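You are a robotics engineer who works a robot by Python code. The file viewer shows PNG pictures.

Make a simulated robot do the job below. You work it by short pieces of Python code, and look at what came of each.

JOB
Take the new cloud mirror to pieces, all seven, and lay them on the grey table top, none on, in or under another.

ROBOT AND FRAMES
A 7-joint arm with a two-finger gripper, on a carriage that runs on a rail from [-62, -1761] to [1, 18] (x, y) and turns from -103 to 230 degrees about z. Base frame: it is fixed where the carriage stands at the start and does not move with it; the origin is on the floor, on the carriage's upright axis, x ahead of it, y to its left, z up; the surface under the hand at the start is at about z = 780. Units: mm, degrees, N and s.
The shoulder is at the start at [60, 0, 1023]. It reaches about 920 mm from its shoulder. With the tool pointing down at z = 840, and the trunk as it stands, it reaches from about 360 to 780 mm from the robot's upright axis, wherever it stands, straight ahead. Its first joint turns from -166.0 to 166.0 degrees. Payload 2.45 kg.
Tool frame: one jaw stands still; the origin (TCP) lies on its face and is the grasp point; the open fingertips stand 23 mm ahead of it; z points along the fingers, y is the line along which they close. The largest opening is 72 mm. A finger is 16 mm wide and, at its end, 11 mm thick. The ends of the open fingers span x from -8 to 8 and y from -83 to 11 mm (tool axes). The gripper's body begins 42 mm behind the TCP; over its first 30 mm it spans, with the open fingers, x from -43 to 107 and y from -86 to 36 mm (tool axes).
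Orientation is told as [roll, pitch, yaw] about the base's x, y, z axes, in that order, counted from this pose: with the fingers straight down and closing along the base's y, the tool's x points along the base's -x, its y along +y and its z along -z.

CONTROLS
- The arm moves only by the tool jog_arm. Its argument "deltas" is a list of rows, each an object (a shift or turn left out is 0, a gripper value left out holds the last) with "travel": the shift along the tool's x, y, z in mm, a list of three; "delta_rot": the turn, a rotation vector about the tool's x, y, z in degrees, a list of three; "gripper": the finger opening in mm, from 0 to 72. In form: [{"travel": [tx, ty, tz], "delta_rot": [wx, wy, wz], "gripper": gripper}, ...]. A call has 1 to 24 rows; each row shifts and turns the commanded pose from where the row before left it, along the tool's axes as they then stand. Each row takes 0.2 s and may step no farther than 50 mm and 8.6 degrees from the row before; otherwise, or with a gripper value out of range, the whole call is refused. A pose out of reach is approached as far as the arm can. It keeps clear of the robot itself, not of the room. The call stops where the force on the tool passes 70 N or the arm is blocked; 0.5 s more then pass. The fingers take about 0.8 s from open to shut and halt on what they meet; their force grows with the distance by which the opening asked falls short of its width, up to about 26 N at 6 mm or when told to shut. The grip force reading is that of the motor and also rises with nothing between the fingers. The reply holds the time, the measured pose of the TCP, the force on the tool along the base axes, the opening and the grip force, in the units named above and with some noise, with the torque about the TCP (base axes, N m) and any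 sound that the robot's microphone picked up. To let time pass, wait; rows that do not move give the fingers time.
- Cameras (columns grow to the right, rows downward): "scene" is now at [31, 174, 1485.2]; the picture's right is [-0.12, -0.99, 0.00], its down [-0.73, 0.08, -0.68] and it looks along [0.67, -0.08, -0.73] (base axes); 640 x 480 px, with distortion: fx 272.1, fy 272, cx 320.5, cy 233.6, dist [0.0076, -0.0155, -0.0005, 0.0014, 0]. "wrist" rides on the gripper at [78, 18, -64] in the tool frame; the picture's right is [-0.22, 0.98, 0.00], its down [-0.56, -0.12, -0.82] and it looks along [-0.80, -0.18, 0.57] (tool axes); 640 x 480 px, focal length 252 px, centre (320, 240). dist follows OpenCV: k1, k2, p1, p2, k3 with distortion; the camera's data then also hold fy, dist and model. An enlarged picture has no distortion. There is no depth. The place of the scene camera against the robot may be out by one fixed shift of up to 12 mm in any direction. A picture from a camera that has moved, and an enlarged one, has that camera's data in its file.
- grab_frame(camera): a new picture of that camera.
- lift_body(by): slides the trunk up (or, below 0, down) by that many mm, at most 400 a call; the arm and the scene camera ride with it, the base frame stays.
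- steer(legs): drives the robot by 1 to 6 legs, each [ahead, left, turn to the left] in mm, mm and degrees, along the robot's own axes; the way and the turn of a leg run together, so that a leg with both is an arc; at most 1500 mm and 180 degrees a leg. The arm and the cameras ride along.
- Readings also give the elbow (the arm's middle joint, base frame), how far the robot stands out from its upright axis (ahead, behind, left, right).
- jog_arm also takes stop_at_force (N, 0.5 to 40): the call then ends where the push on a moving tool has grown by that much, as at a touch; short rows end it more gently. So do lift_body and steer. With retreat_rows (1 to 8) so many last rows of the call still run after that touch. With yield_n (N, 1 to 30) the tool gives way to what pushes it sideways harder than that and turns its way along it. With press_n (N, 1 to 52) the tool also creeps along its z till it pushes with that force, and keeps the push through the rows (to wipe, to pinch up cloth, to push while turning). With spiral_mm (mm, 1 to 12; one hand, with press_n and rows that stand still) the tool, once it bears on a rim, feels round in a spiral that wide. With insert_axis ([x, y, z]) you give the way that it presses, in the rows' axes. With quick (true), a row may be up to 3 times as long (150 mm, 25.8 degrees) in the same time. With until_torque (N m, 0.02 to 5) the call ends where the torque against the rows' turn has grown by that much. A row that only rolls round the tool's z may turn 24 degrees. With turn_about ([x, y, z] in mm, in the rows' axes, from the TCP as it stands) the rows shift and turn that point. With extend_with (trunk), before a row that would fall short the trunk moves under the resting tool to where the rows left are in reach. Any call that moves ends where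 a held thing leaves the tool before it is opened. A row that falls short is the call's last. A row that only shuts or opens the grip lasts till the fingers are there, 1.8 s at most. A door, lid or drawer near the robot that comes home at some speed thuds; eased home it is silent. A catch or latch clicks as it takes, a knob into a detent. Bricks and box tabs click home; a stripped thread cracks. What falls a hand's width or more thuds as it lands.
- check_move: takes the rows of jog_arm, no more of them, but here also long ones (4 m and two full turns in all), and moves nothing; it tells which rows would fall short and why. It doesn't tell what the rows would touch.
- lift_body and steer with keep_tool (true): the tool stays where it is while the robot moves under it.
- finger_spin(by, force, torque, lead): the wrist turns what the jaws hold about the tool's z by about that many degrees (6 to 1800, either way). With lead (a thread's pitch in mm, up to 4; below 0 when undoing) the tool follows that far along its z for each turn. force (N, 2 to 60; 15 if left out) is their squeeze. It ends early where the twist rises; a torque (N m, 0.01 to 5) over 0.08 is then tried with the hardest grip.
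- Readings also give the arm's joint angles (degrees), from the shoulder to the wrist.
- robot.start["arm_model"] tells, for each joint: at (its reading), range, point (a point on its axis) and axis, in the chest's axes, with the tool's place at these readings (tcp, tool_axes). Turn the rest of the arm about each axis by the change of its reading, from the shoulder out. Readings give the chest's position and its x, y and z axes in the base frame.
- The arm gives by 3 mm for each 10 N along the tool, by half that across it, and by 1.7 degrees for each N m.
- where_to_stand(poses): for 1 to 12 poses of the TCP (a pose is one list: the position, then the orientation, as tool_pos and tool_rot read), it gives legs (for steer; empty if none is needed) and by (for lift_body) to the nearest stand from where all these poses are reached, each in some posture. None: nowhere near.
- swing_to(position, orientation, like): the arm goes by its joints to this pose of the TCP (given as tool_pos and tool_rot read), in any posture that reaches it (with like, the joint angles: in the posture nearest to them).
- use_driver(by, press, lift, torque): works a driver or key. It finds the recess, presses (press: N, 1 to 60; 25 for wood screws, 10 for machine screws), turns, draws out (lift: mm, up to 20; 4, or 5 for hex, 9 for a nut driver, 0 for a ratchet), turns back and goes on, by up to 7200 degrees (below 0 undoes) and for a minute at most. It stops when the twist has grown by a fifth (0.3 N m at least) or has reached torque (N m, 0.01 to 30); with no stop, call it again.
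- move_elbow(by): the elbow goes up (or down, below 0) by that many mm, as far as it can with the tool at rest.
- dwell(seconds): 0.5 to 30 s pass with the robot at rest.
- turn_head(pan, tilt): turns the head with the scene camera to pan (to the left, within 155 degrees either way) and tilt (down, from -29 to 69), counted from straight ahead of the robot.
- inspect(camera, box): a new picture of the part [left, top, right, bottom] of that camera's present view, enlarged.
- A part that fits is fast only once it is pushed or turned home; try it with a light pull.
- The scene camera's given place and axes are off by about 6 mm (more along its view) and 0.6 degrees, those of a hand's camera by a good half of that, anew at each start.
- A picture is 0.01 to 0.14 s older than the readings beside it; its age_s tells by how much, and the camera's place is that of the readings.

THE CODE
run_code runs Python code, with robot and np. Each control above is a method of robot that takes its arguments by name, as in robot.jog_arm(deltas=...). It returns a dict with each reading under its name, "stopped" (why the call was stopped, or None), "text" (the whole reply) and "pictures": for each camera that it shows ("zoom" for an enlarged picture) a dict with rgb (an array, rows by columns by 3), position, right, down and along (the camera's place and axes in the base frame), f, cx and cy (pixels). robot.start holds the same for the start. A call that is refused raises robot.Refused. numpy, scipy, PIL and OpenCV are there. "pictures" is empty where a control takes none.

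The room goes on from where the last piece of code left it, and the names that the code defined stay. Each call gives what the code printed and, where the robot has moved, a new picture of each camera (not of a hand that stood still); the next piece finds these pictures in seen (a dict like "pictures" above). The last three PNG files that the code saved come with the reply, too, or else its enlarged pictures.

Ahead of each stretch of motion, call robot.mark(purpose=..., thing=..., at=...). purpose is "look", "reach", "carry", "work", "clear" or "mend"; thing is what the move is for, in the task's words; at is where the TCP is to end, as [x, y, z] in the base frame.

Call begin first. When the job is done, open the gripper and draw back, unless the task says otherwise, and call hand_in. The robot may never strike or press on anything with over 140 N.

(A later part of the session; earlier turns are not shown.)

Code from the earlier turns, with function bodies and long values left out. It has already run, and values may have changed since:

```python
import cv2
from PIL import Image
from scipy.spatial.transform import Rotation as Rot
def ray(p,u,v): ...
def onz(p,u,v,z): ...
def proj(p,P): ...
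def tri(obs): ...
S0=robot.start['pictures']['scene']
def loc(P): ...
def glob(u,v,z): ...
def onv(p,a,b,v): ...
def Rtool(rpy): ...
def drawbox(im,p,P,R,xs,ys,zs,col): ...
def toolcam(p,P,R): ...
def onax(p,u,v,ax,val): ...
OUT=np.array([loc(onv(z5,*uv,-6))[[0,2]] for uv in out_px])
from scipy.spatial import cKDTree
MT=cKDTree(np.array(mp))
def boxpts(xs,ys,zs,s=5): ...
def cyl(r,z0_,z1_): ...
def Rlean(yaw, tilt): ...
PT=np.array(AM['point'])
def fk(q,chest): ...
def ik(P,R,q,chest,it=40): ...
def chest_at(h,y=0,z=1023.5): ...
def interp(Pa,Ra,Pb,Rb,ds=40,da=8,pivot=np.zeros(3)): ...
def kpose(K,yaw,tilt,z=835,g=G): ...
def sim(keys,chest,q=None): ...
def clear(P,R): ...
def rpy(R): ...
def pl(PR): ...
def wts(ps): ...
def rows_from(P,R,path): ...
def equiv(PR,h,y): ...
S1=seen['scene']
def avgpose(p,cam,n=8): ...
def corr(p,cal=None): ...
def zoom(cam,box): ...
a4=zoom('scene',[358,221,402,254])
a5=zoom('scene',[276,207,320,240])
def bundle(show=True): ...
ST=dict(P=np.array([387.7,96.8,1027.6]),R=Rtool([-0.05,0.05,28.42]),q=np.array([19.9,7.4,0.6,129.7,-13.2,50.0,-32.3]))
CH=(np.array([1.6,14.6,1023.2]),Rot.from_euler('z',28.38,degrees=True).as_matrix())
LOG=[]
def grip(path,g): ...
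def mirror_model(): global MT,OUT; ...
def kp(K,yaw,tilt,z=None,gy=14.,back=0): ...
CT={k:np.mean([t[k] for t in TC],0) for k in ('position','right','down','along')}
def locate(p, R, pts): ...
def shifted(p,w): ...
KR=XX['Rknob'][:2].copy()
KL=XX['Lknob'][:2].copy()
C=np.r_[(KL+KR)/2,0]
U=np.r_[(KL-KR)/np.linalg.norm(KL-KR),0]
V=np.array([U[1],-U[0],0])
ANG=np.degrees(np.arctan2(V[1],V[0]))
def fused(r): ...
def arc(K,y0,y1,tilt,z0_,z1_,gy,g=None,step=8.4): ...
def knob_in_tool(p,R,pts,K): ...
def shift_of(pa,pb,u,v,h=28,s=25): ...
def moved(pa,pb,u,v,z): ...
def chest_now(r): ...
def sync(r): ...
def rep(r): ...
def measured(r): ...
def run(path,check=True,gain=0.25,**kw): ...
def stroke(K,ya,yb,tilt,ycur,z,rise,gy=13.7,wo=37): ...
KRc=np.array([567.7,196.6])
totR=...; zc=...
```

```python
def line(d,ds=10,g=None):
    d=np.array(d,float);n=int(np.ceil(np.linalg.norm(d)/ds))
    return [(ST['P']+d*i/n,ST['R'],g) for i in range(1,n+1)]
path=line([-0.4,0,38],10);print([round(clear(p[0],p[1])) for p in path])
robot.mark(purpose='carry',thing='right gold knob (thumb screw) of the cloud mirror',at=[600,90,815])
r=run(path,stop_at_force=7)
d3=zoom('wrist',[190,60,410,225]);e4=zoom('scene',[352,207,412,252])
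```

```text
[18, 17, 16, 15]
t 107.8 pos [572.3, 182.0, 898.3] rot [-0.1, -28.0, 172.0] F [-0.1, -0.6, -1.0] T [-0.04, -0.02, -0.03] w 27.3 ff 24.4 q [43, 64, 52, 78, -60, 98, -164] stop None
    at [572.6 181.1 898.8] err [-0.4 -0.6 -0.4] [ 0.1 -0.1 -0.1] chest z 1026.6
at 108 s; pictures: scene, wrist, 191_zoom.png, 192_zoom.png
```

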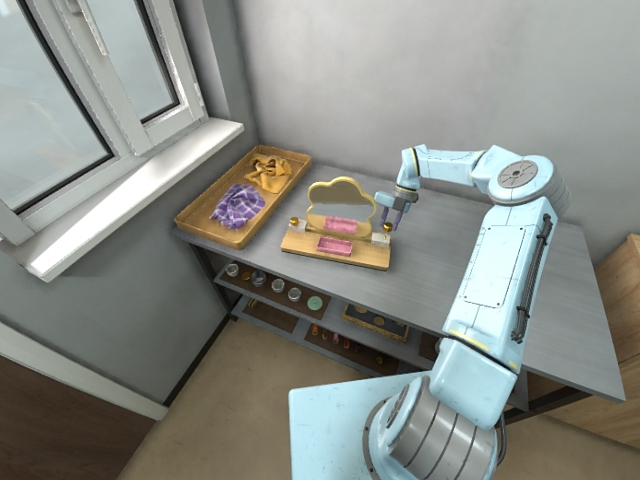

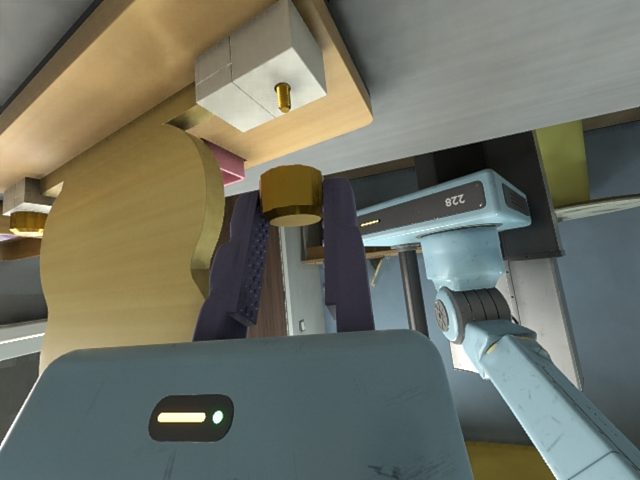

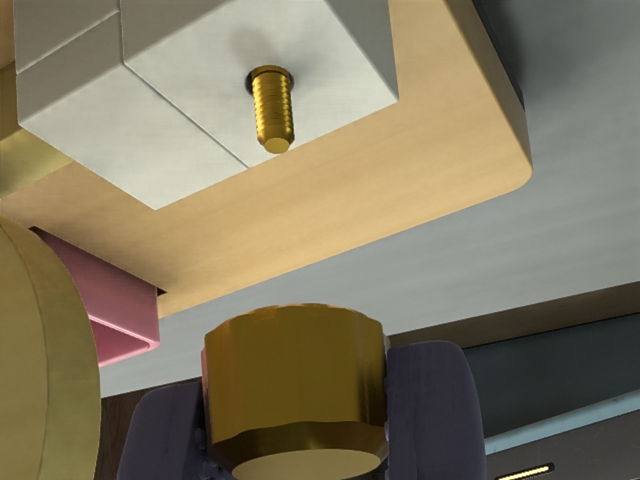

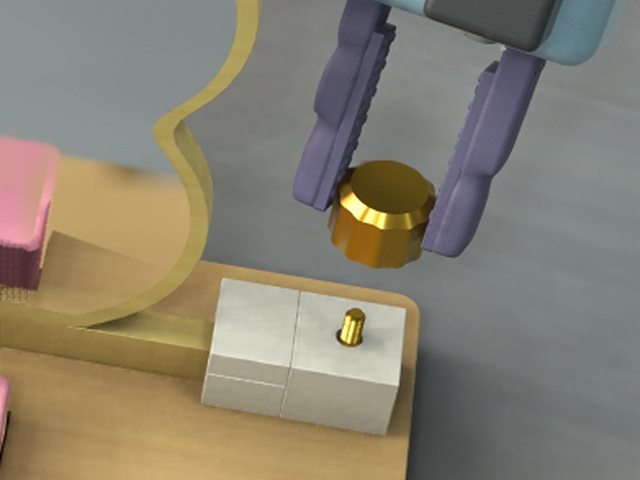

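```python
from scipy.interpolate import CubicSpline,PchipInterpolator
from scipy.spatial.transform import Slerp
def flow(keys,ds=38,da=8.0,r=30,g=None,start=None):
    # path through key poses with rounded corners
    K=[start or (ST['P'],ST['R'])]+[k[:2] for k in keys]
    Ps=np.array([k[0] for k in K]);Rs=Rot.from_matrix([k[1] for k in K])
    L=[max(np.linalg.norm(Ps[i+1]-Ps[i])/ds,np.degrees((Rs[i+1]*Rs[i].inv()).magnitude())/da,1e-3) for i in range(len(K)-1)]
    s=np.r_[0,np.cumsum(L)];n=int(np.ceil(s[-1]));sl=Slerp(s,Rs);o=[]
    pos=lambda t:np.array([np.interp(t,s,Ps[:,j]) for j in range(3)]).T
    for t in np.linspace(0,s[-1],n+1)[1:]:
        w=min(r/ds,t,s[-1]-t)
        o.append((pos(np.linspace(t-w,t+w,9)).mean(0),sl(min(t,s[-1])).as_matrix(),g))
    return o
NR=np.array([655,110.])
tgt=kp(NR,100,28,815-15.0)
path=flow([(np.array([600,135,895.]),Rlean(150,28)),(tgt[0]+[0,0,25],tgt[1]),tgt],ds=30)
print([round(clear(p[0],p[1])) for p in path],tgt[0])
robot.mark(purpose='carry',thing='right gold knob (thumb nut) of the cloud mirror',at=[float(x) for x in tgt[0]-[0,0,6]])
r=run(path)
r=run(line([0,0,-13],1.3),stop_at_force=2.5)
d3=zoom('wrist',[200,100,400,250])
```

```text
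[37, 61, 83, 93, 103, 115, 126, 134, 142, 143] [642.6  99.7 815. ]
t 110.2 pos [642.7, 99.9, 814.1] rot [-0.1, -28.0, 99.8] F [-0.5, 0.5, -0.7] T [-0.03, 0.02, 0.0] w 27.3 ff 24.9 q [57, 70, 48, 82, -38, 56, -102] stop None
    at [641.9  99.7 814.6] err [-0.6 -0.1 -0.1] [-0.  -0.1 -0.2] chest z 1026.4
t 112.0 pos [642.4, 98.8, 808.6] rot [-0.2, -27.9, 99.9] F [0.3, 0.8, -0.4] T [0.02, -0.02, 0.02] w 27.3 ff 24.6 q [57, 70, 48, 81, -38, 56, -102] stop stopped in row 7: the force on the tool changed by as much as was asked; the commanded pose now lies on the row's line, as far along as the tool got
    {'stopped in row 7': "the force on the tool changed by as much as was asked; the commanded pose now lies on the row's line, as far along as the tool got"}
    at [642.5  99.2 808.9] err [ 0.  -0.6  7.1] [-0.1 -0.2 -0.1] chest z 1026.4
at 112 s; pictures: scene, wrist, 200_zoom.png
```

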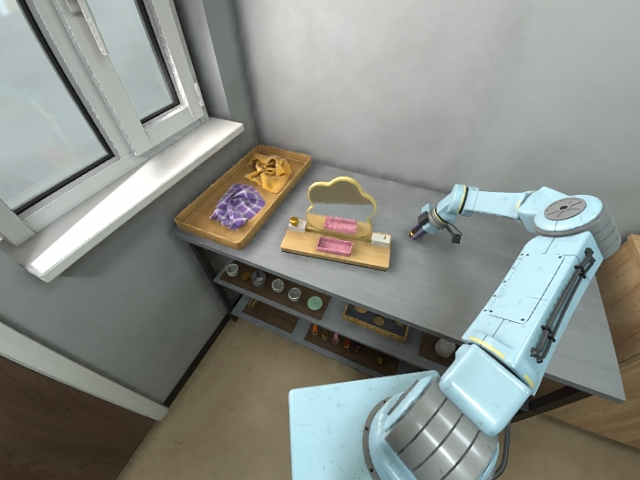

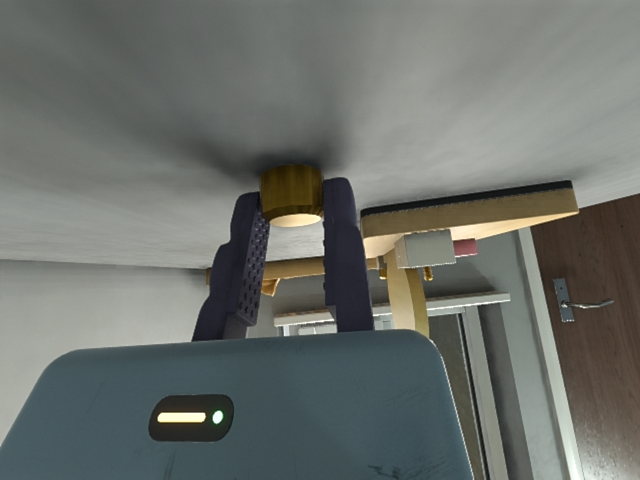

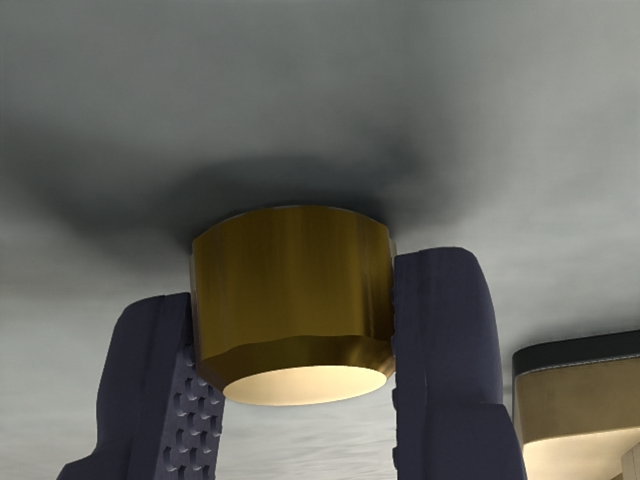

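```python
ZTAB=783.8
e4=zoom('scene',[358,221,402,254]);e5=zoom('scene',[276,207,320,240])
print(moved(a4,e4,430,365,805.6),moved(a4,e4,189,326,805.6),moved(a5,e5,193,327,805.6),moved(a5,e5,408,362,805.6))
CR=KRc+7*U[:2]
robot.mark(purpose='clear',thing='right gold knob (thumb nut)',at=[float(x) for x in ST['P']+[0,0,50]])
y=ST['R'][:,1]
r=run([(ST['P'],ST['R'],45),(ST['P']+5*y+[0,0,2],ST['R'],45),(ST['P']+6*y+[0,0,20],ST['R'],45),(ST['P']+10*y+[0,0,45],ST['R'],45)])
robot.mark(purpose='reach',thing='right white clamp of the cloud mirror',at=[float(x) for x in kp(CR,98.2,25,818.5,15.3)[0]])
pre=kp(CR,98.2,25,818.5,22.5,back=38)
r=run(flow([pre],ds=30))
d3=zoom('wrist',[200,60,420,225]);e4=zoom('scene',[352,207,412,252])
```

```text
(array([-2. , -1.6,  0. ]), 0.99) (array([-1.7, -1.6,  0. ]), 0.98) (array([-0.3, -1.5,  0. ]), 0.98) (array([-0.6, -1.4,  0. ]), 1.0)
t 113.5 pos [632.2, 99.2, 855.2] rot [-0.2, -27.9, 99.9] F [-0.5, -0.4, 0.2] T [-0.01, 0.0, 0.0] w 45.1 ff 0.0 q [58, 65, 50, 85, -37, 58, -101] stop None
    at [632.5  98.8 855.7] err [-0.1  1.6  1.6] [ 0.  -0.  -0.1] chest z 1026.3
t 114.8 pos [547.7, 176.7, 869.1] rot [0.0, -25.2, 98.1] F [0.1, 0.1, 0.2] T [-0.01, -0.02, 0.0] w 45.1 ff 0.2 q [54, 55, 48, 105, -33, 39, -82] stop None
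    at [547.8 176.8 869.8] err [ 0.1 -0.5  1.4] [ 0.2  0.  -0.1] chest z 1026.3
at 115 s; pictures: scene, wrist, 203_zoom.png, 210_zoom.png, 211_zoom.png
```

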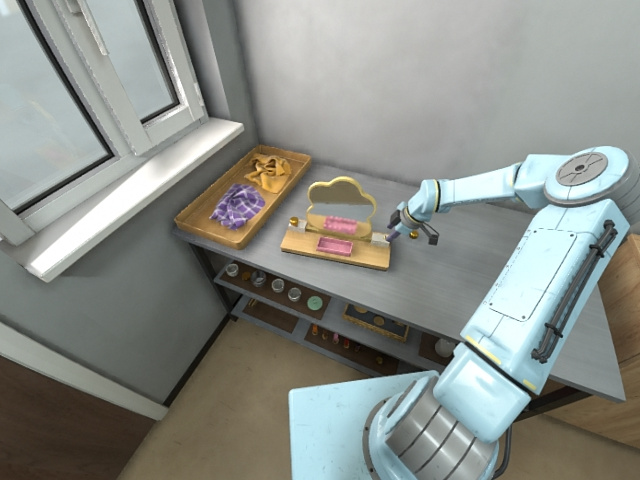

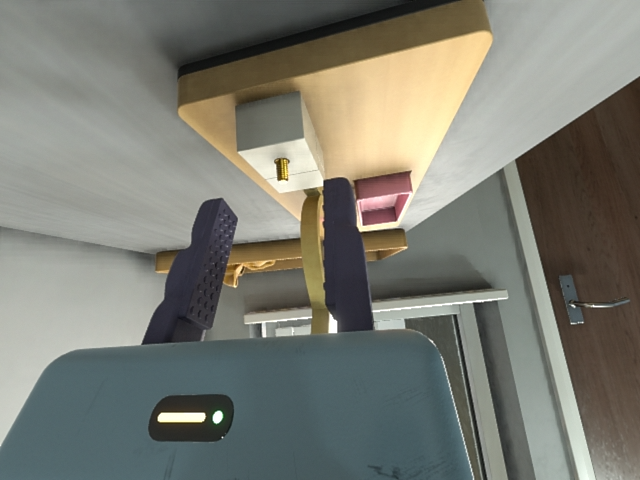

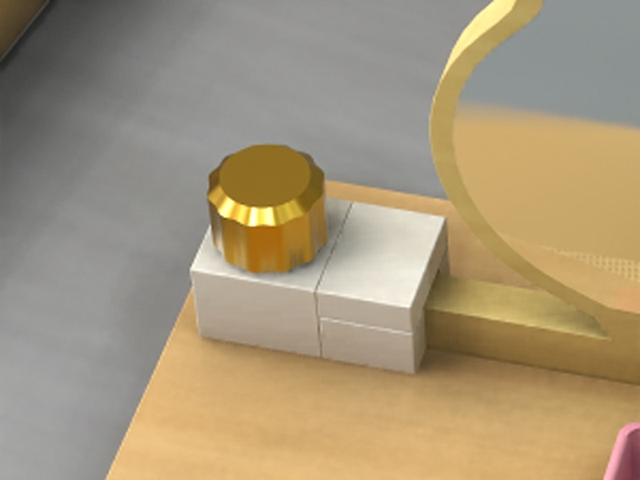

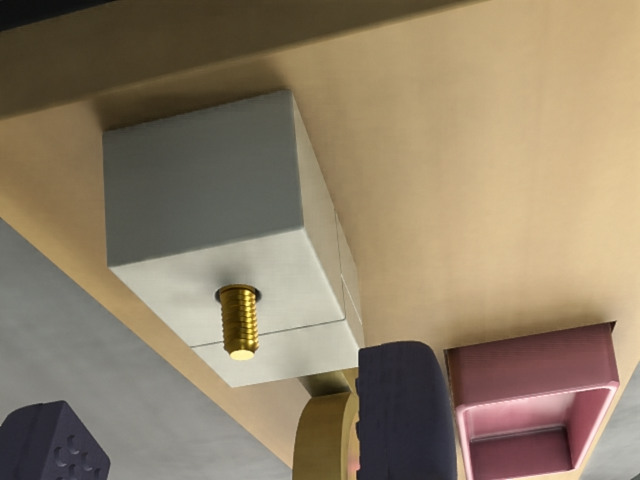

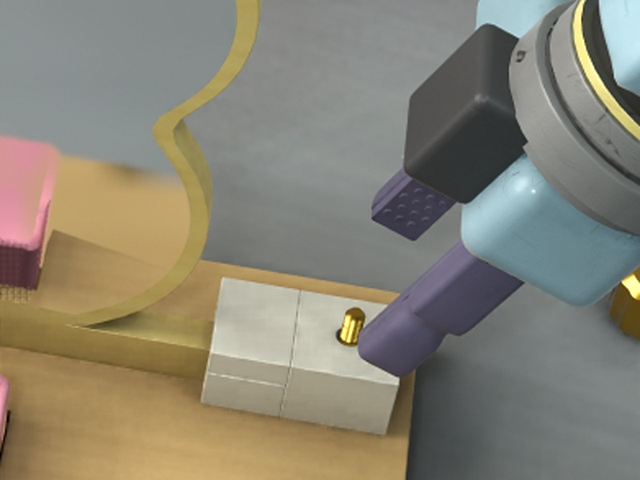

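```python
def wcam(p,P=None,R=None):
    # wrist picture placed by the tool's pose, with the offsets found while gripping
    P=ST['Pm'] if P is None else P;R=ST['Rm'] if R is None else R
    q=dict(p);q['cam']='wrist';q['position']=P+R@(CT['position']+[-1.5,-1.5,0])
    for k in ('right','down','along'): q[k]=R@CT[k]
    return corr(q)
q=wcam(d3)
cc=np.array([onz(q,u,v,828.7) for u,v in [(108,267),(304,227),(191,347),(345,319)]]);print(cc,cc.mean(0),KRc)
print([onz(q,u,v,805.6) for u,v in [(102,131),(290,89)]])
cen=cc.mean(0)[:2]
assert np.linalg.norm(cen-KRc)<4
off=ST['Pm']-ST['P']
CR=(cen-0.5*off[:2]+KRc)/2+7*U[:2]
a=kp(CR,98.1,25,818,22.5);b=kp(CR,98.1,25,818,15.3)
r=run(flow([a],ds=14)+[(*b,40),(*b,22)])
d3=zoom('wrist',[200,100,400,250])
assert 28<r['grip_width']<33
robot.mark(purpose='carry',thing='right white clamp of the cloud mirror',at=[560,85,812])
F=np.array(r['force'])
r=run(line([F[0]*.15,F[1]*.15,46],12),stop_at_force=8)
d4=zoom('wrist',[180,40,420,220]);e4=zoom('scene',[352,207,412,252])
```

```text
[[584.9 183.3 828.7]
 [553.3 178.9 828.7]
 [580.3 215.  828.7]
 [549.2 210.5 828.7]] [566.9 196.9 828.7] [567.7 196.6]
[array([584.5, 182.1, 805.6]), array([553.5, 178.3, 805.6])]
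t 116.7 pos [551.7, 193.6, 834.4] rot [0.2, -25.3, 98.1] F [-0.2, -0.5, 0.3] T [0.03, 0.01, -0.01] w 31.3 ff 24.3 q [50, 59, 45, 104, -34, 35, -79] stop None
    at [551.6 193.8 834.5] err [-0.5 -0.6  1. ] [0.3 0.2 0.1] chest z 1026.4
t 119.0 pos [551.9, 195.2, 879.5] rot [0.2, -25.3, 98.1] F [0.3, 0.0, -0.7] T [0.01, -0.02, 0.0] w 31.3 ff 23.4 q [52, 54, 48, 104, -32, 40, -81] stop None
    at [551.6 195.4 878.7] err [-0.5  1.1 -0.8] [0.2 0.2 0.1] chest z 1026.4
at 119 s; pictures: scene, wrist, 216_zoom.png, 220_zoom.png, 221_zoom.png
```

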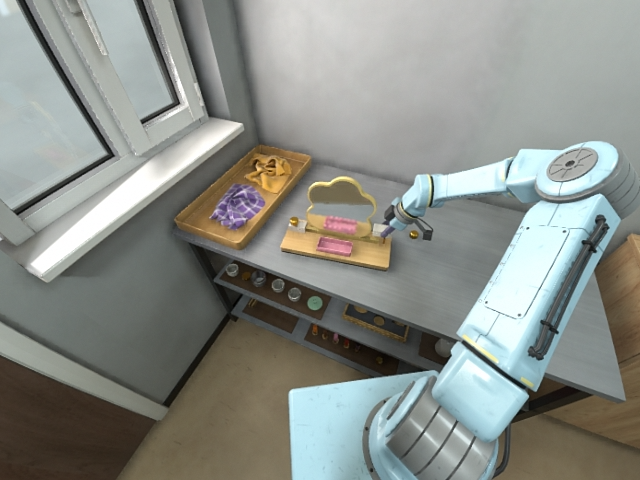

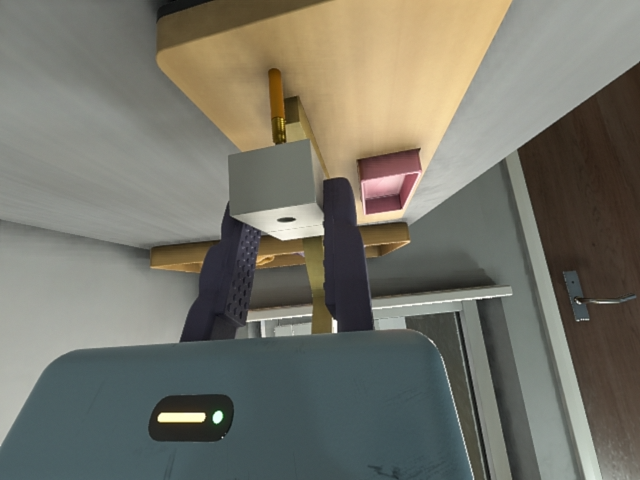

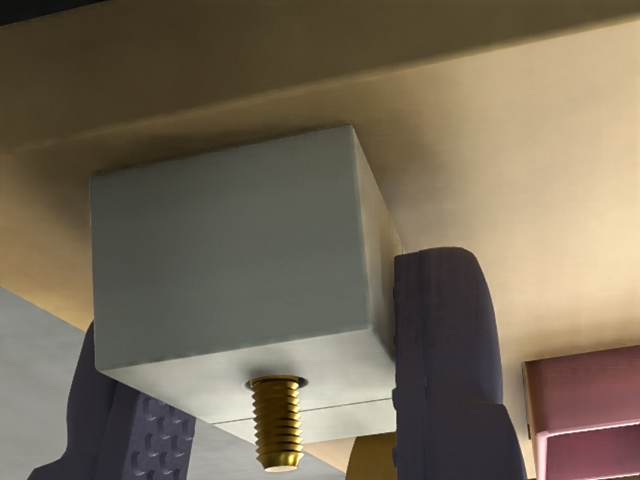

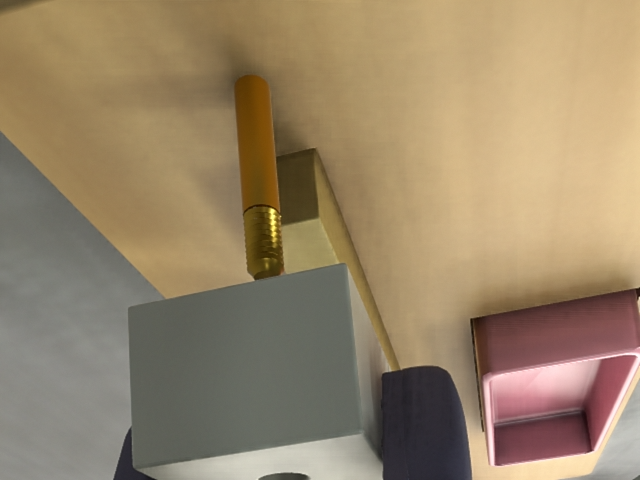

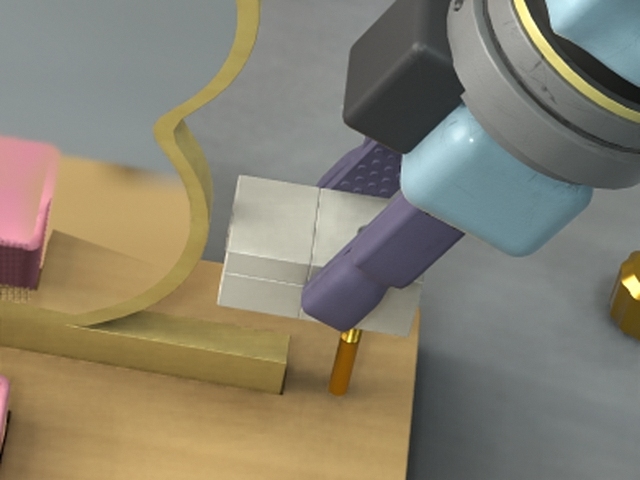

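```python
zz=zoom('scene',[368,234,388,249])
Rr=ST['R'];Pt=np.array([566,88,815.5])
robot.mark(purpose='carry',thing='right white clamp of the cloud mirror',at=[566,88,812.5])
r=run(flow([(ST['P']-50*U+[0,0,6],Rr),(Pt+[0,0,45],Rlean(92,25)),(Pt,Rlean(90,25))],ds=25,r=18))
r=run(line([0,0,-7.8],1.3),stop_at_force=2.5)
```

```text
t 120.8 pos [566.2, 89.3, 816.0] rot [0.2, -25.0, 90.2] F [-0.1, 0.2, 0.0] T [-0.05, -0.01, -0.06] w 31.3 ff 23.8 q [61, 60, 44, 104, -33, 35, -84] stop None
    at [565.8  89.1 816.4] err [-0.2  1.1  0.9] [0.  0.2 0.2] chest z 1026.4
t 122.1 pos [567.1, 87.3, 812.7] rot [0.2, -25.1, 90.1] F [-0.3, -0.2, 0.1] T [0.02, -0.03, -0.01] w 31.3 ff 23.9 q [61, 61, 43, 103, -33, 35, -84] stop stopped in row 4: the force on the tool changed by as much as was asked; the commanded pose now lies on the row's line, as far along as the tool got
    {'stopped in row 4': "the force on the tool changed by as much as was asked; the commanded pose now lies on the row's line, as far along as the tool got"}
    at [566.6  87.8 812.2] err [ 0.7 -0.4  4.3] [0.1 0.2 0.1] chest z 1026.3
at 122 s; pictures: scene, wrist, 223_zoom.png
```

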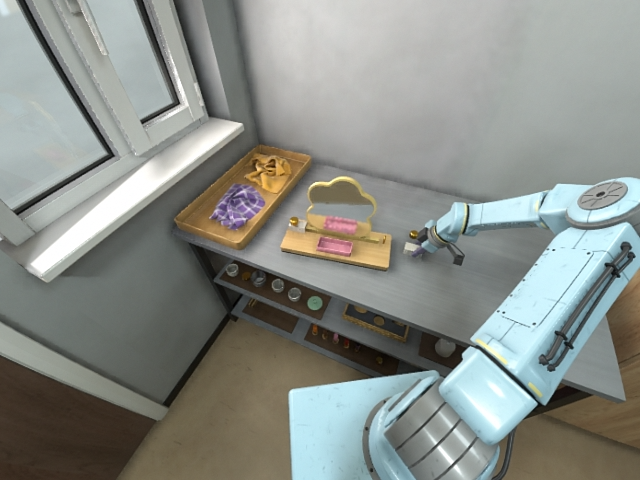

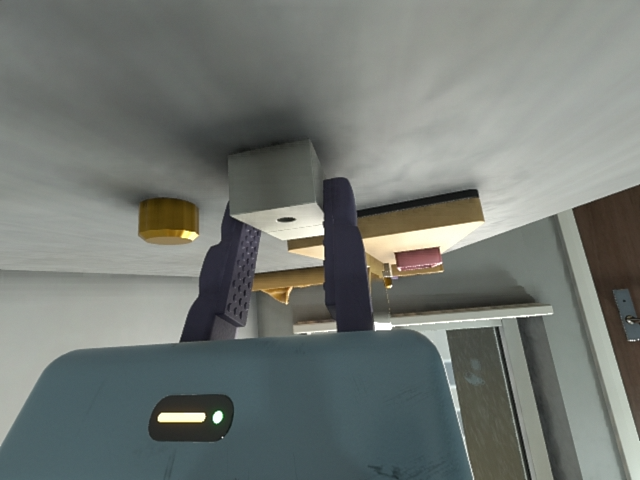

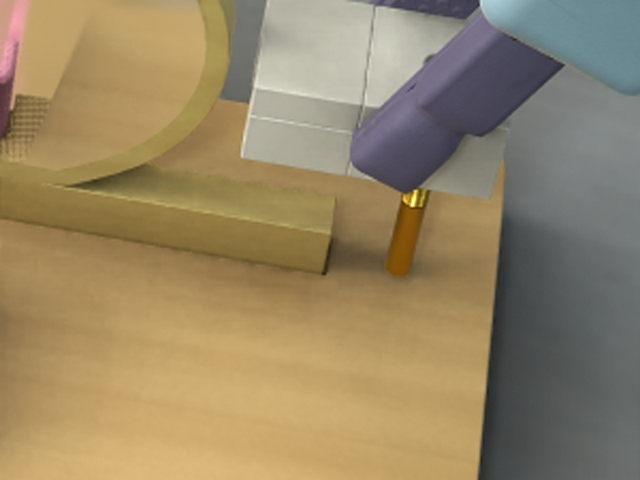

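```python
def setframe():
    global C,U,V,ANG
    C=np.r_[(KL+KR)/2,0];U=np.r_[(KL-KR)/np.linalg.norm(KL-KR),0];V=np.array([U[1],-U[0],0]);ANG=np.degrees(np.arctan2(V[1],V[0]))
def mirror_pts():
    global MT
    mp=[]
    for u in np.arange(-112,112,2.):
        for z in np.arange(800,1052,2.):
            if cv2.pointPolygonTest(OUT.astype(np.float32),(u,z),True)>-1: mp+= [glob(u,-6,z),glob(u,6,z)]
    MT=cKDTree(np.array(mp))
KR=np.array([567.3,196.7]);KL=np.array([525.4,496.0]);setframe();mirror_pts();print(ANG)
print('sill',tri([(corr(S0),78,181),(corr(S1),243,126)]))
print('wood tray corner',tri([(corr(S0),181,190),(corr(S1),312,155)]),onz(corr(S0),127,326,835))
sh=CH[0]+CH[1]@PT[1]+[0,0,3]
for t in (14,16,18): print(t,[(a,round(min(clear(*kp(KL,a,t,gy=18.5)),clear(*kp(KL,a,t)))),round(np.linalg.norm(kp(KL,a,t)[0]-181.6*Rlean(a,t)[:,2]-sh))) for a in (-160,-150,-140,-130,-110,-90,-50,-40,-30,-20)])
def armclear(q):
    ps=fk(q,CH)[2];pts=np.array([ps[4]+(ps[5]-ps[4])*s for s in np.linspace(0,1,12)]);return MT.query(pts)[0].min()
def simpath(path,q=None):
    q=(ST['q'] if q is None else q).copy();o=[]
    for p in path:
        q,e=ik(p[0],p[1],q,chest_now(LOG[-1]));o.append((round(clear(p[0],p[1])),round(armclear(q)),round(e)))
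    print(o);print(q.round());return q
y=ST['R'][:,1]
rel=[(ST['P'],ST['R'],46),(ST['P']+5*y+[0,0,2],ST['R'],46),(ST['P']+6*y+[0,0,20],ST['R'],46),(ST['P']+10*y+[0,0,45],ST['R'],46)]
pre=kp(KL,-125,16,840.5,23,back=55)
go=flow([(np.array([490,170,900.]),Rlean(55,22)),(np.array([435,350,905.]),Rlean(0,18)),(np.array([445,520,910.]),Rlean(-60,15)),pre],ds=42,start=rel[-1][:2],r=50)
print(len(go));q=simpath(rel+go)
st=interp(*pre,*kp(KL,-150,16,840.5,18.5))+arc(KL,-150,-30,16,840.5,842,13.7)
q=simpath(st,q)
print(robot.check_move(deltas=rows_from(ST['P'],ST['R'],(rel+go)[::3]+[pre]+st[::2]))['text'])
```

```text
7.969234888665337
sill (array([875.7, 892.6, 934.3]), [4.17612642719322, 4.176126427193419])
wood tray corner (array([834.1, 557.4, 893.2]), [3.375798954158088, 3.375798954157865]) [373.5 604.9 835. ]
14 [(-160, 4, 692), (-150, 8, 697), (-140, 9, 701), (-130, 9, 703), (-110, 15, 703), (-90, 21, 697), (-50, 24, 672), (-40, 26, 664), (-30, 19, 655), (-20, 12, 647)]
16 [(-160, 6, 699), (-150, 10, 704), (-140, 11, 707), (-130, 11, 709), (-110, 18, 709), (-90, 24, 702), (-50, 26, 673), (-40, 28, 664), (-30, 21, 654), (-20, 14, 644)]
18 [(-160, 6, 705), (-150, 12, 710), (-140, 13, 714), (-130, 12, 716), (-110, 20, 715), (-90, 26, 707), (-50, 28, 674), (-40, 30, 664), (-30, 24, 653), (-20, 16, 642)]
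27
[(134, 230, 0), (134, 230, 0), (135, 233, 0), (131, 239, 0), (111, 222, 0), (93, 208, 0), (80, 198, 0), (69, 191, 0), (59, 183, 0), (51, 174, 0), (52, 168, 0), (57, 161, 0), (62, 159, 0), (68, 160, 0), (70, 162, 0), (67, 163, 0), (62, 162, 0), (57, 159, 0), (53, 158, 0), (51, 161, 0), (56, 168, 0), (65, 177, 0), (68, 181, 0), (63, 177, 0), (53, 168, 0), (43, 161, 0), (35, 155, 0), (30, 147, 0), (25, 137, 0), (22, 125, 0), (23, 109, 0)]
[-25.  80. -63.  26.   9. 128. 109.]
[(18, 102, 0), (17, 92, 0), (17, 82, 0), (10, 72, 0), (14, 80, 0), (14, 85, 0), (14, 90, 0), (15, 95, 0), (18, 100, 0), (21, 105, 0), (23, 110, 0), (25, 114, 0), (25, 117, 0), (25, 119, 0), (25, 120, 0), (26, 120, 0), (27, 118, 0), (27, 116, 0), (22, 114, 0)]
[-41.  68. -47.  67.  16.  64.  42.]
every row is in reach
at 122 s; pictures: scene, wrist
```

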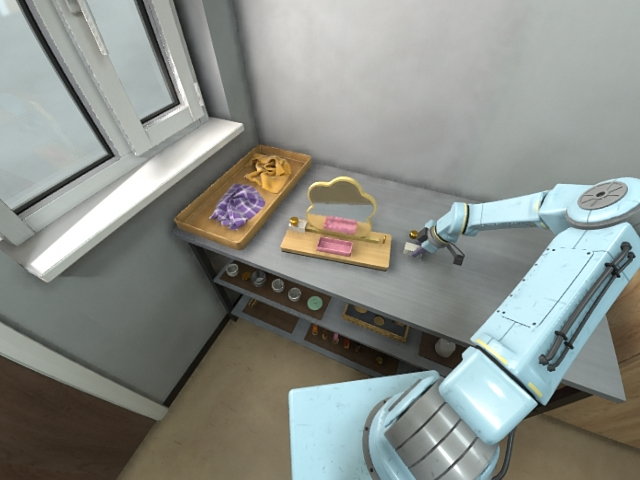

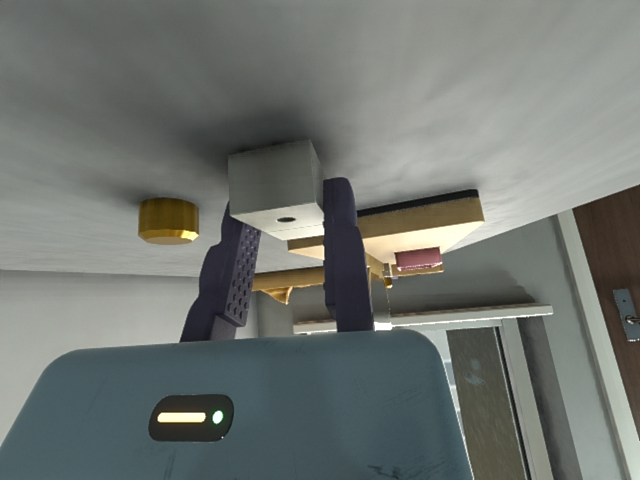

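```python
y=ST['R'][:,1]
rel=[(ST['P'],ST['R'],46),(ST['P']+5*y+[0,0,2],ST['R'],46),(ST['P']+6*y+[0,0,25],ST['R'],46),(np.array([548,98,865.]),Rlean(83,25),46),(np.array([525,125,885.]),Rlean(75,24),46),(np.array([500,158,897.]),Rlean(67,23),46)]
pre=kp(KL,-128,16,840.5,21,back=40)
go=flow([(np.array([435,350,900.]),Rlean(5,18)),(np.array([445,520,905.]),Rlean(-60,15)),pre],ds=42,da=8.4,start=rel[-1][:2],r=50,g=42)
print(len(go));q=simpath(rel+go)
robot.mark(purpose='clear',thing='right white clamp',at=[500,158,897])
r=run(rel)
robot.mark(purpose='reach',thing='left gold knob (thumb nut) of the cloud mirror',at=[float(x) for x in kp(KL,-145,16)[0]])
r=run(go)
d3=zoom('wrist',[200,60,420,225]);e4=zoom('scene',[235,140,375,245])
```

```text
24
[(134, 230, 0), (134, 230, 0), (136, 234, 0), (119, 231, 0), (94, 212, 0), (71, 196, 0), (56, 181, 0), (47, 170, 0), (47, 163, 0), (52, 159, 0), (57, 156, 0), (64, 157, 0), (69, 160, 0), (69, 162, 0), (65, 163, 0), (59, 158, 0), (55, 156, 0), (51, 157, 0), (52, 161, 0), (59, 169, 0), (67, 176, 0), (68, 178, 0), (62, 172, 0), (51, 162, 0), (42, 154, 0), (35, 147, 0), (29, 139, 0), (25, 129, 0), (20, 117, 0), (19, 103, 0)]
[-27.  80. -63.  32.  12. 123. 112.]
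t 124.1 pos [501.1, 158.3, 897.4] rot [-0.4, -23.0, 66.9] F [-0.5, 0.3, -0.7] T [-0.02, 0.01, 0.03] w 46.2 ff 0.1 q [50, 39, 38, 123, -17, 14, -51] stop None
    at [500.5 158.4 897.2] err [0.6 0.3 0.4] [-0.1 -0.3 -0.3] chest z 1026.3
t 129.4 pos [551.6, 496.9, 895.2] rot [0.2, -16.1, -128.5] F [-0.5, 0.8, 0.2] T [-0.02, 0.02, -0.01] w 42.2 ff 0.1 q [-26, 78, -56, 31, 6, 121, 116] stop None
    at [551.7 495.4 895.1] err [ 0.1 -0.2 -0.2] [-0.2 -0.1 -0.4] chest z 1026.3
at 129 s; pictures: scene, wrist, 239_zoom.png, 240_zoom.png
```

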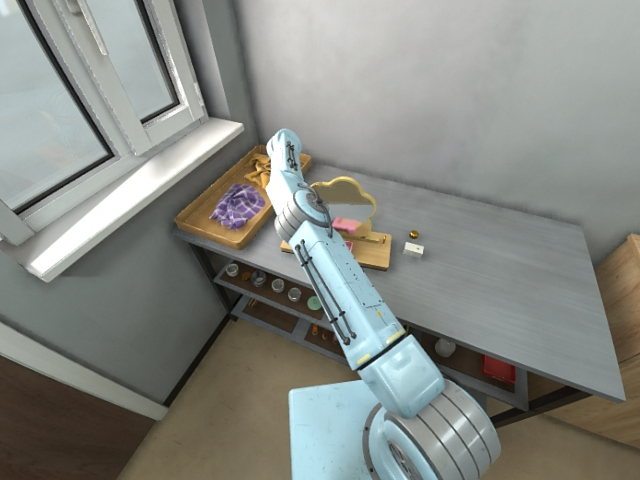

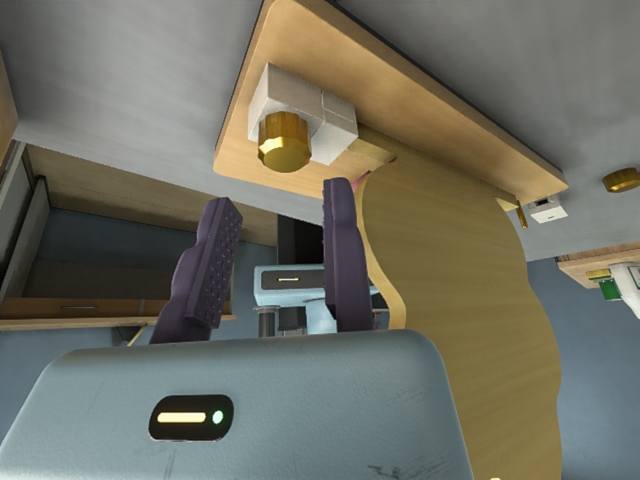

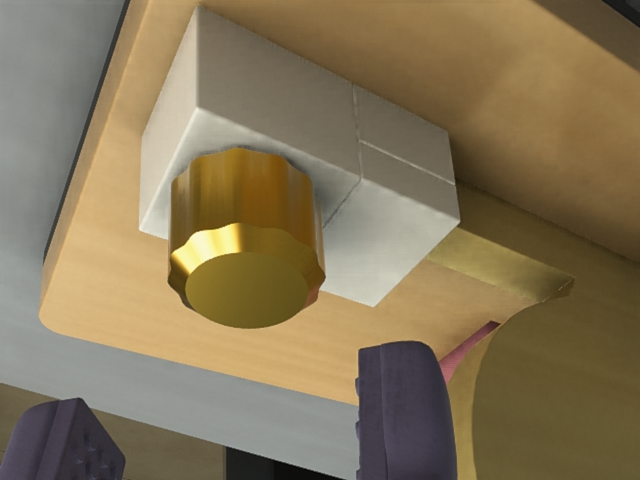

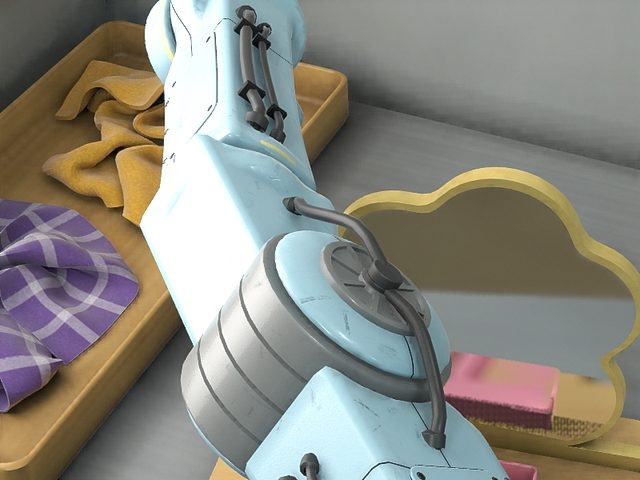

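```python
q=wcam(d3)
print('knob',onz(q,246,290,849.1))
cc=np.array([onz(q,u,v,828.7) for u,v in [(198,105),(362,178),(460,221),(374,306),(139,230)]]);print(np.array([loc(c) for c in cc]))
print(loc(onz(q,199,5,805.6)))
Wn=wcam(seen['wrist'])
print([loc(onv(Wn,u,v,6)) for u,v in [(363,205),(375,260),(405,305)]])
im=seen['wrist']['rgb'].copy()
for u,z in OUT:
    X=glob(u,6,z)
    if (X-Wn['position'])@Wn['along']>10: cv2.circle(im,tuple(int(round(t)) for t in proj(Wn,X)),2,(255,0,0),-1)
Image.fromarray(im).save('a.png')
print('lobes',[np.degrees(np.arctan2(*(onz(q,u,v,846)-onz(q,246,290,849.1))[1::-1])).round() for u,v in [(238,222),(283,232),(197,232),(172,256),(314,250),(326,277)]])
```

```text
knob [527.3 498.4 849.1]
[[167.8  17.2 828.7]
 [136.2  16.8 828.7]
 [112.9  16.6 828.7]
 [113.  -14.3 828.7]
 [167.9 -14.6 828.7]]
[167.6  17.  805.6]
[array([106.1,   6. , 867. ]), array([102.7,   6. , 899.6]), array([ 85. ,   6. , 923.5])]
lobes [np.float64(37.0), np.float64(4.0), np.float64(69.0), np.float64(102.0), np.float64(-26.0), np.float64(-57.0)]
at 129 s; pictures: a.png
```

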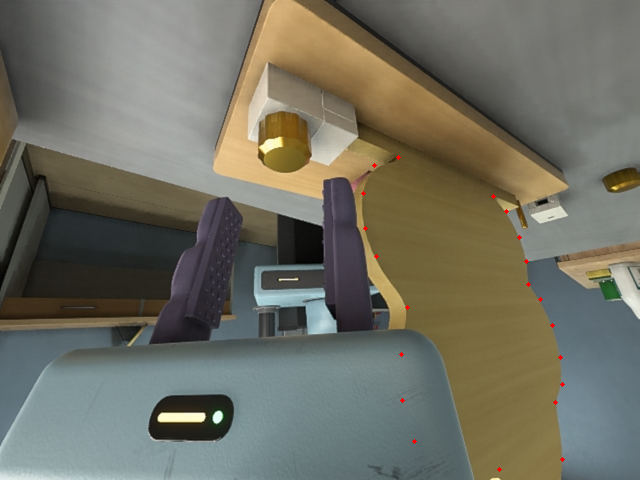

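```python
KL=np.array([526.8,497.6]);setframe();mirror_pts();KLc=KL.copy();TL=17;zc=840.0
a=kp(KLc,-129,TL,zc,20.5);b=kp(KLc,-129,TL,zc,13.7)
r=run(flow([a],ds=14)+[(*b,36),(*b,18)],gain=0.1)
d1=zoom('wrist',[200,100,400,250])
assert 25.5<r['grip_width']<29 and np.linalg.norm(r['force'])<10
robot.mark(purpose='work',thing='left gold knob (thumb nut) of the cloud mirror (unscrew)',at=[float(x) for x in kp(KLc,-22,TL)[0]])
r=run([kp(KLc,-124,TL,zc,13.7)]+arc(KLc,-124,-22,TL,zc,zc+0.5,13.7),until_torque=0.6);totL=107;zc+=0.35
d3=zoom('wrist',[200,100,400,250]);e4=zoom('scene',[235,140,375,245])
```

```text
t 131.1 pos [539.8, 493.1, 857.7] rot [0.2, -17.0, -129.1] F [-0.4, 0.2, 0.3] T [0.0, -0.02, -0.03] w 27.2 ff 23.4 q [-29, 80, -55, 39, 11, 114, 118] stop None
    at [539.7 492.1 856.5] err [-0.8 -0.8  0.2] [-0.1 -0.1 -0. ] chest z 1026.3
t 134.3 pos [525.9, 512.2, 856.2] rot [-0.1, -16.9, -22.1] F [-5.8, -2.5, 0.8] T [0.06, 0.04, -0.11] w 27.2 ff 23.3 q [-39, 65, -38, 69, 8, 57, 42] stop None
    at [526.5 512.1 856.2] err [ 0.2  0.3 -1. ] [-0.1  0.2 -0. ] chest z 1026.1
at 134 s; pictures: scene, wrist, 245_zoom.png, 249_zoom.png, 250_zoom.png
```

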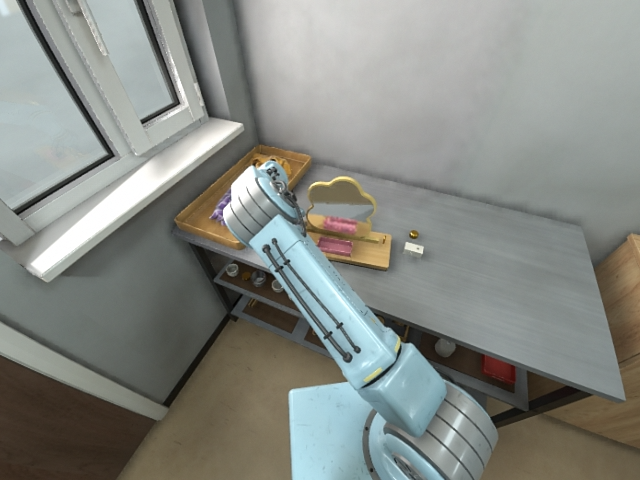

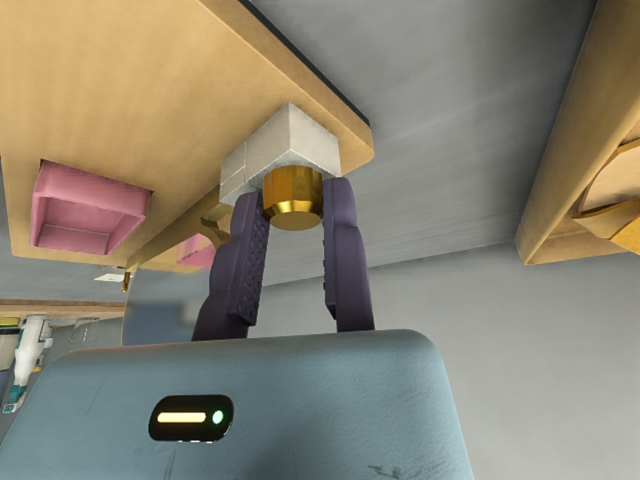

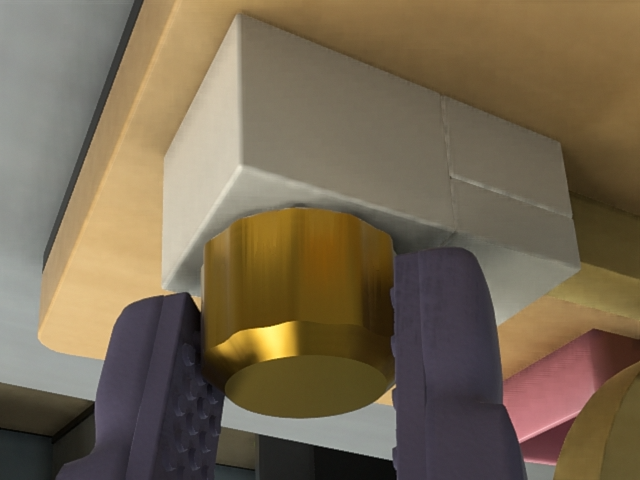

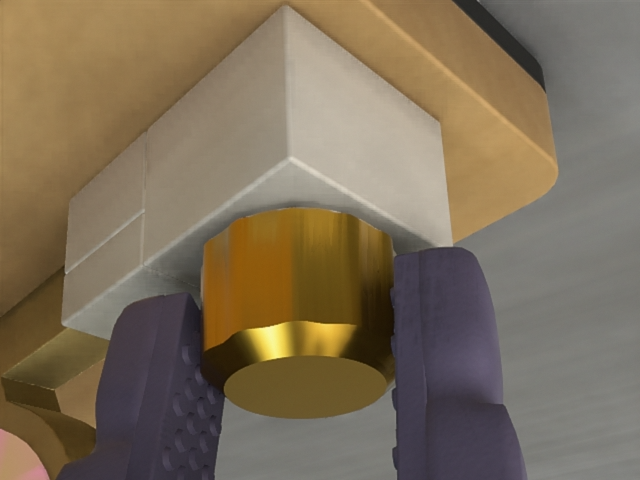

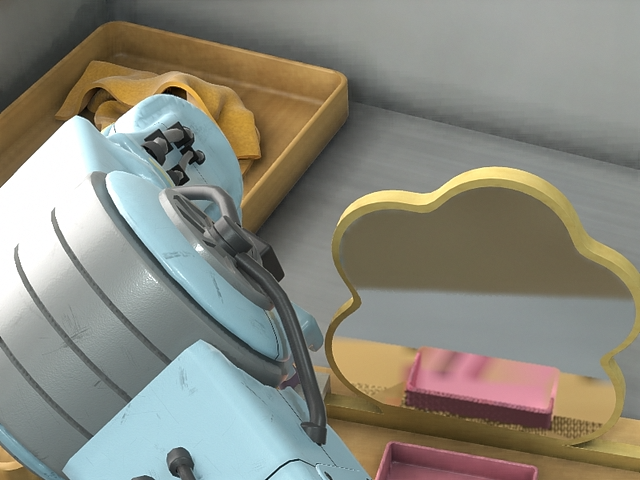

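```python
KLc=KL+[-0.6,-0.3]
for i in range(3):
    r=stroke(KLc,-142,-22,TL,-22,zc,1.1);zc+=0.36;totL+=120
    if r['stopped'] or np.linalg.norm(r['force'])>12: break
print(totL)
d3=zoom('wrist',[200,100,400,250]);e5=zoom('scene',[235,140,375,245])
```

```text
t 139.3 pos [538.0, 490.2, 856.1] rot [0.2, -17.1, -142.0] F [-1.7, 1.6, 0.7] T [0.08, 0.02, 0.02] w 26.6 ff 22.2 q [-29, 79, -56, 41, 14, 115, 128] stop None
    at [538.2 489.1 856.3] err [-0.1 -0.7 -0.5] [-0.1  0.   0. ] chest z 1026.2
t 142.7 pos [525.5, 511.7, 857.3] rot [-0.1, -16.9, -22.0] F [-3.4, -1.4, -0.5] T [0.03, -0.07, -0.05] w 26.6 ff 21.6 q [-39, 65, -38, 69, 9, 57, 42] stop None
    at [526.6 511.  856.6] err [ 0.4 -0.7 -1. ] [-0.1  0.1 -0. ] chest z 1026.3
t 147.7 pos [537.2, 489.3, 857.1] rot [0.3, -17.1, -142.0] F [0.3, -2.3, -0.1] T [0.02, 0.0, 0.02] w 26.6 ff 22.8 q [-29, 80, -56, 40, 14, 115, 128] stop None
    at [537.7 489.  856.6] err [-0.9 -0.2 -0.3] [-0.2 -0.1  0.1] chest z 1026.3
t 151.1 pos [525.2, 512.4, 855.4] rot [0.0, -17.0, -22.3] F [-1.0, -5.8, 0.8] T [0.09, -0.06, -0.03] w 26.6 ff 22.8 q [-39, 65, -38, 69, 9, 57, 42] stop None
    at [526.1 511.6 856. ] err [-0.5  0.6 -2.2] [-0.1 -0.  -0.3] chest z 1026.3
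t 156.3 pos [538.0, 490.9, 854.1] rot [0.2, -17.1, -142.3] F [-0.6, 0.6, 0.5] T [0.05, -0.02, -0.03] w 27.2 ff 24.4 q [-29, 80, -56, 40, 14, 116, 128] stop None
    at [538.7 489.7 855.6] err [ 0.2  0.  -1.9] [-0.2 -0.1 -0.1] chest z 1026.4
t 159.7 pos [525.3, 511.9, 857.0] rot [-0.2, -17.1, -21.8] F [-2.8, -3.5, -0.4] T [0.08, 0.08, -0.07] w 27.2 ff 25.1 q [-38, 65, -37, 69, 7, 57, 43] stop None
    at [526.2 511.5 856.8] err [-0.1  0.2 -1.6] [-0.2  0.   0.1] chest z 1026.5
467
at 160 s; pictures: scene, wrist, 270_zoom.png, 271_zoom.png
```

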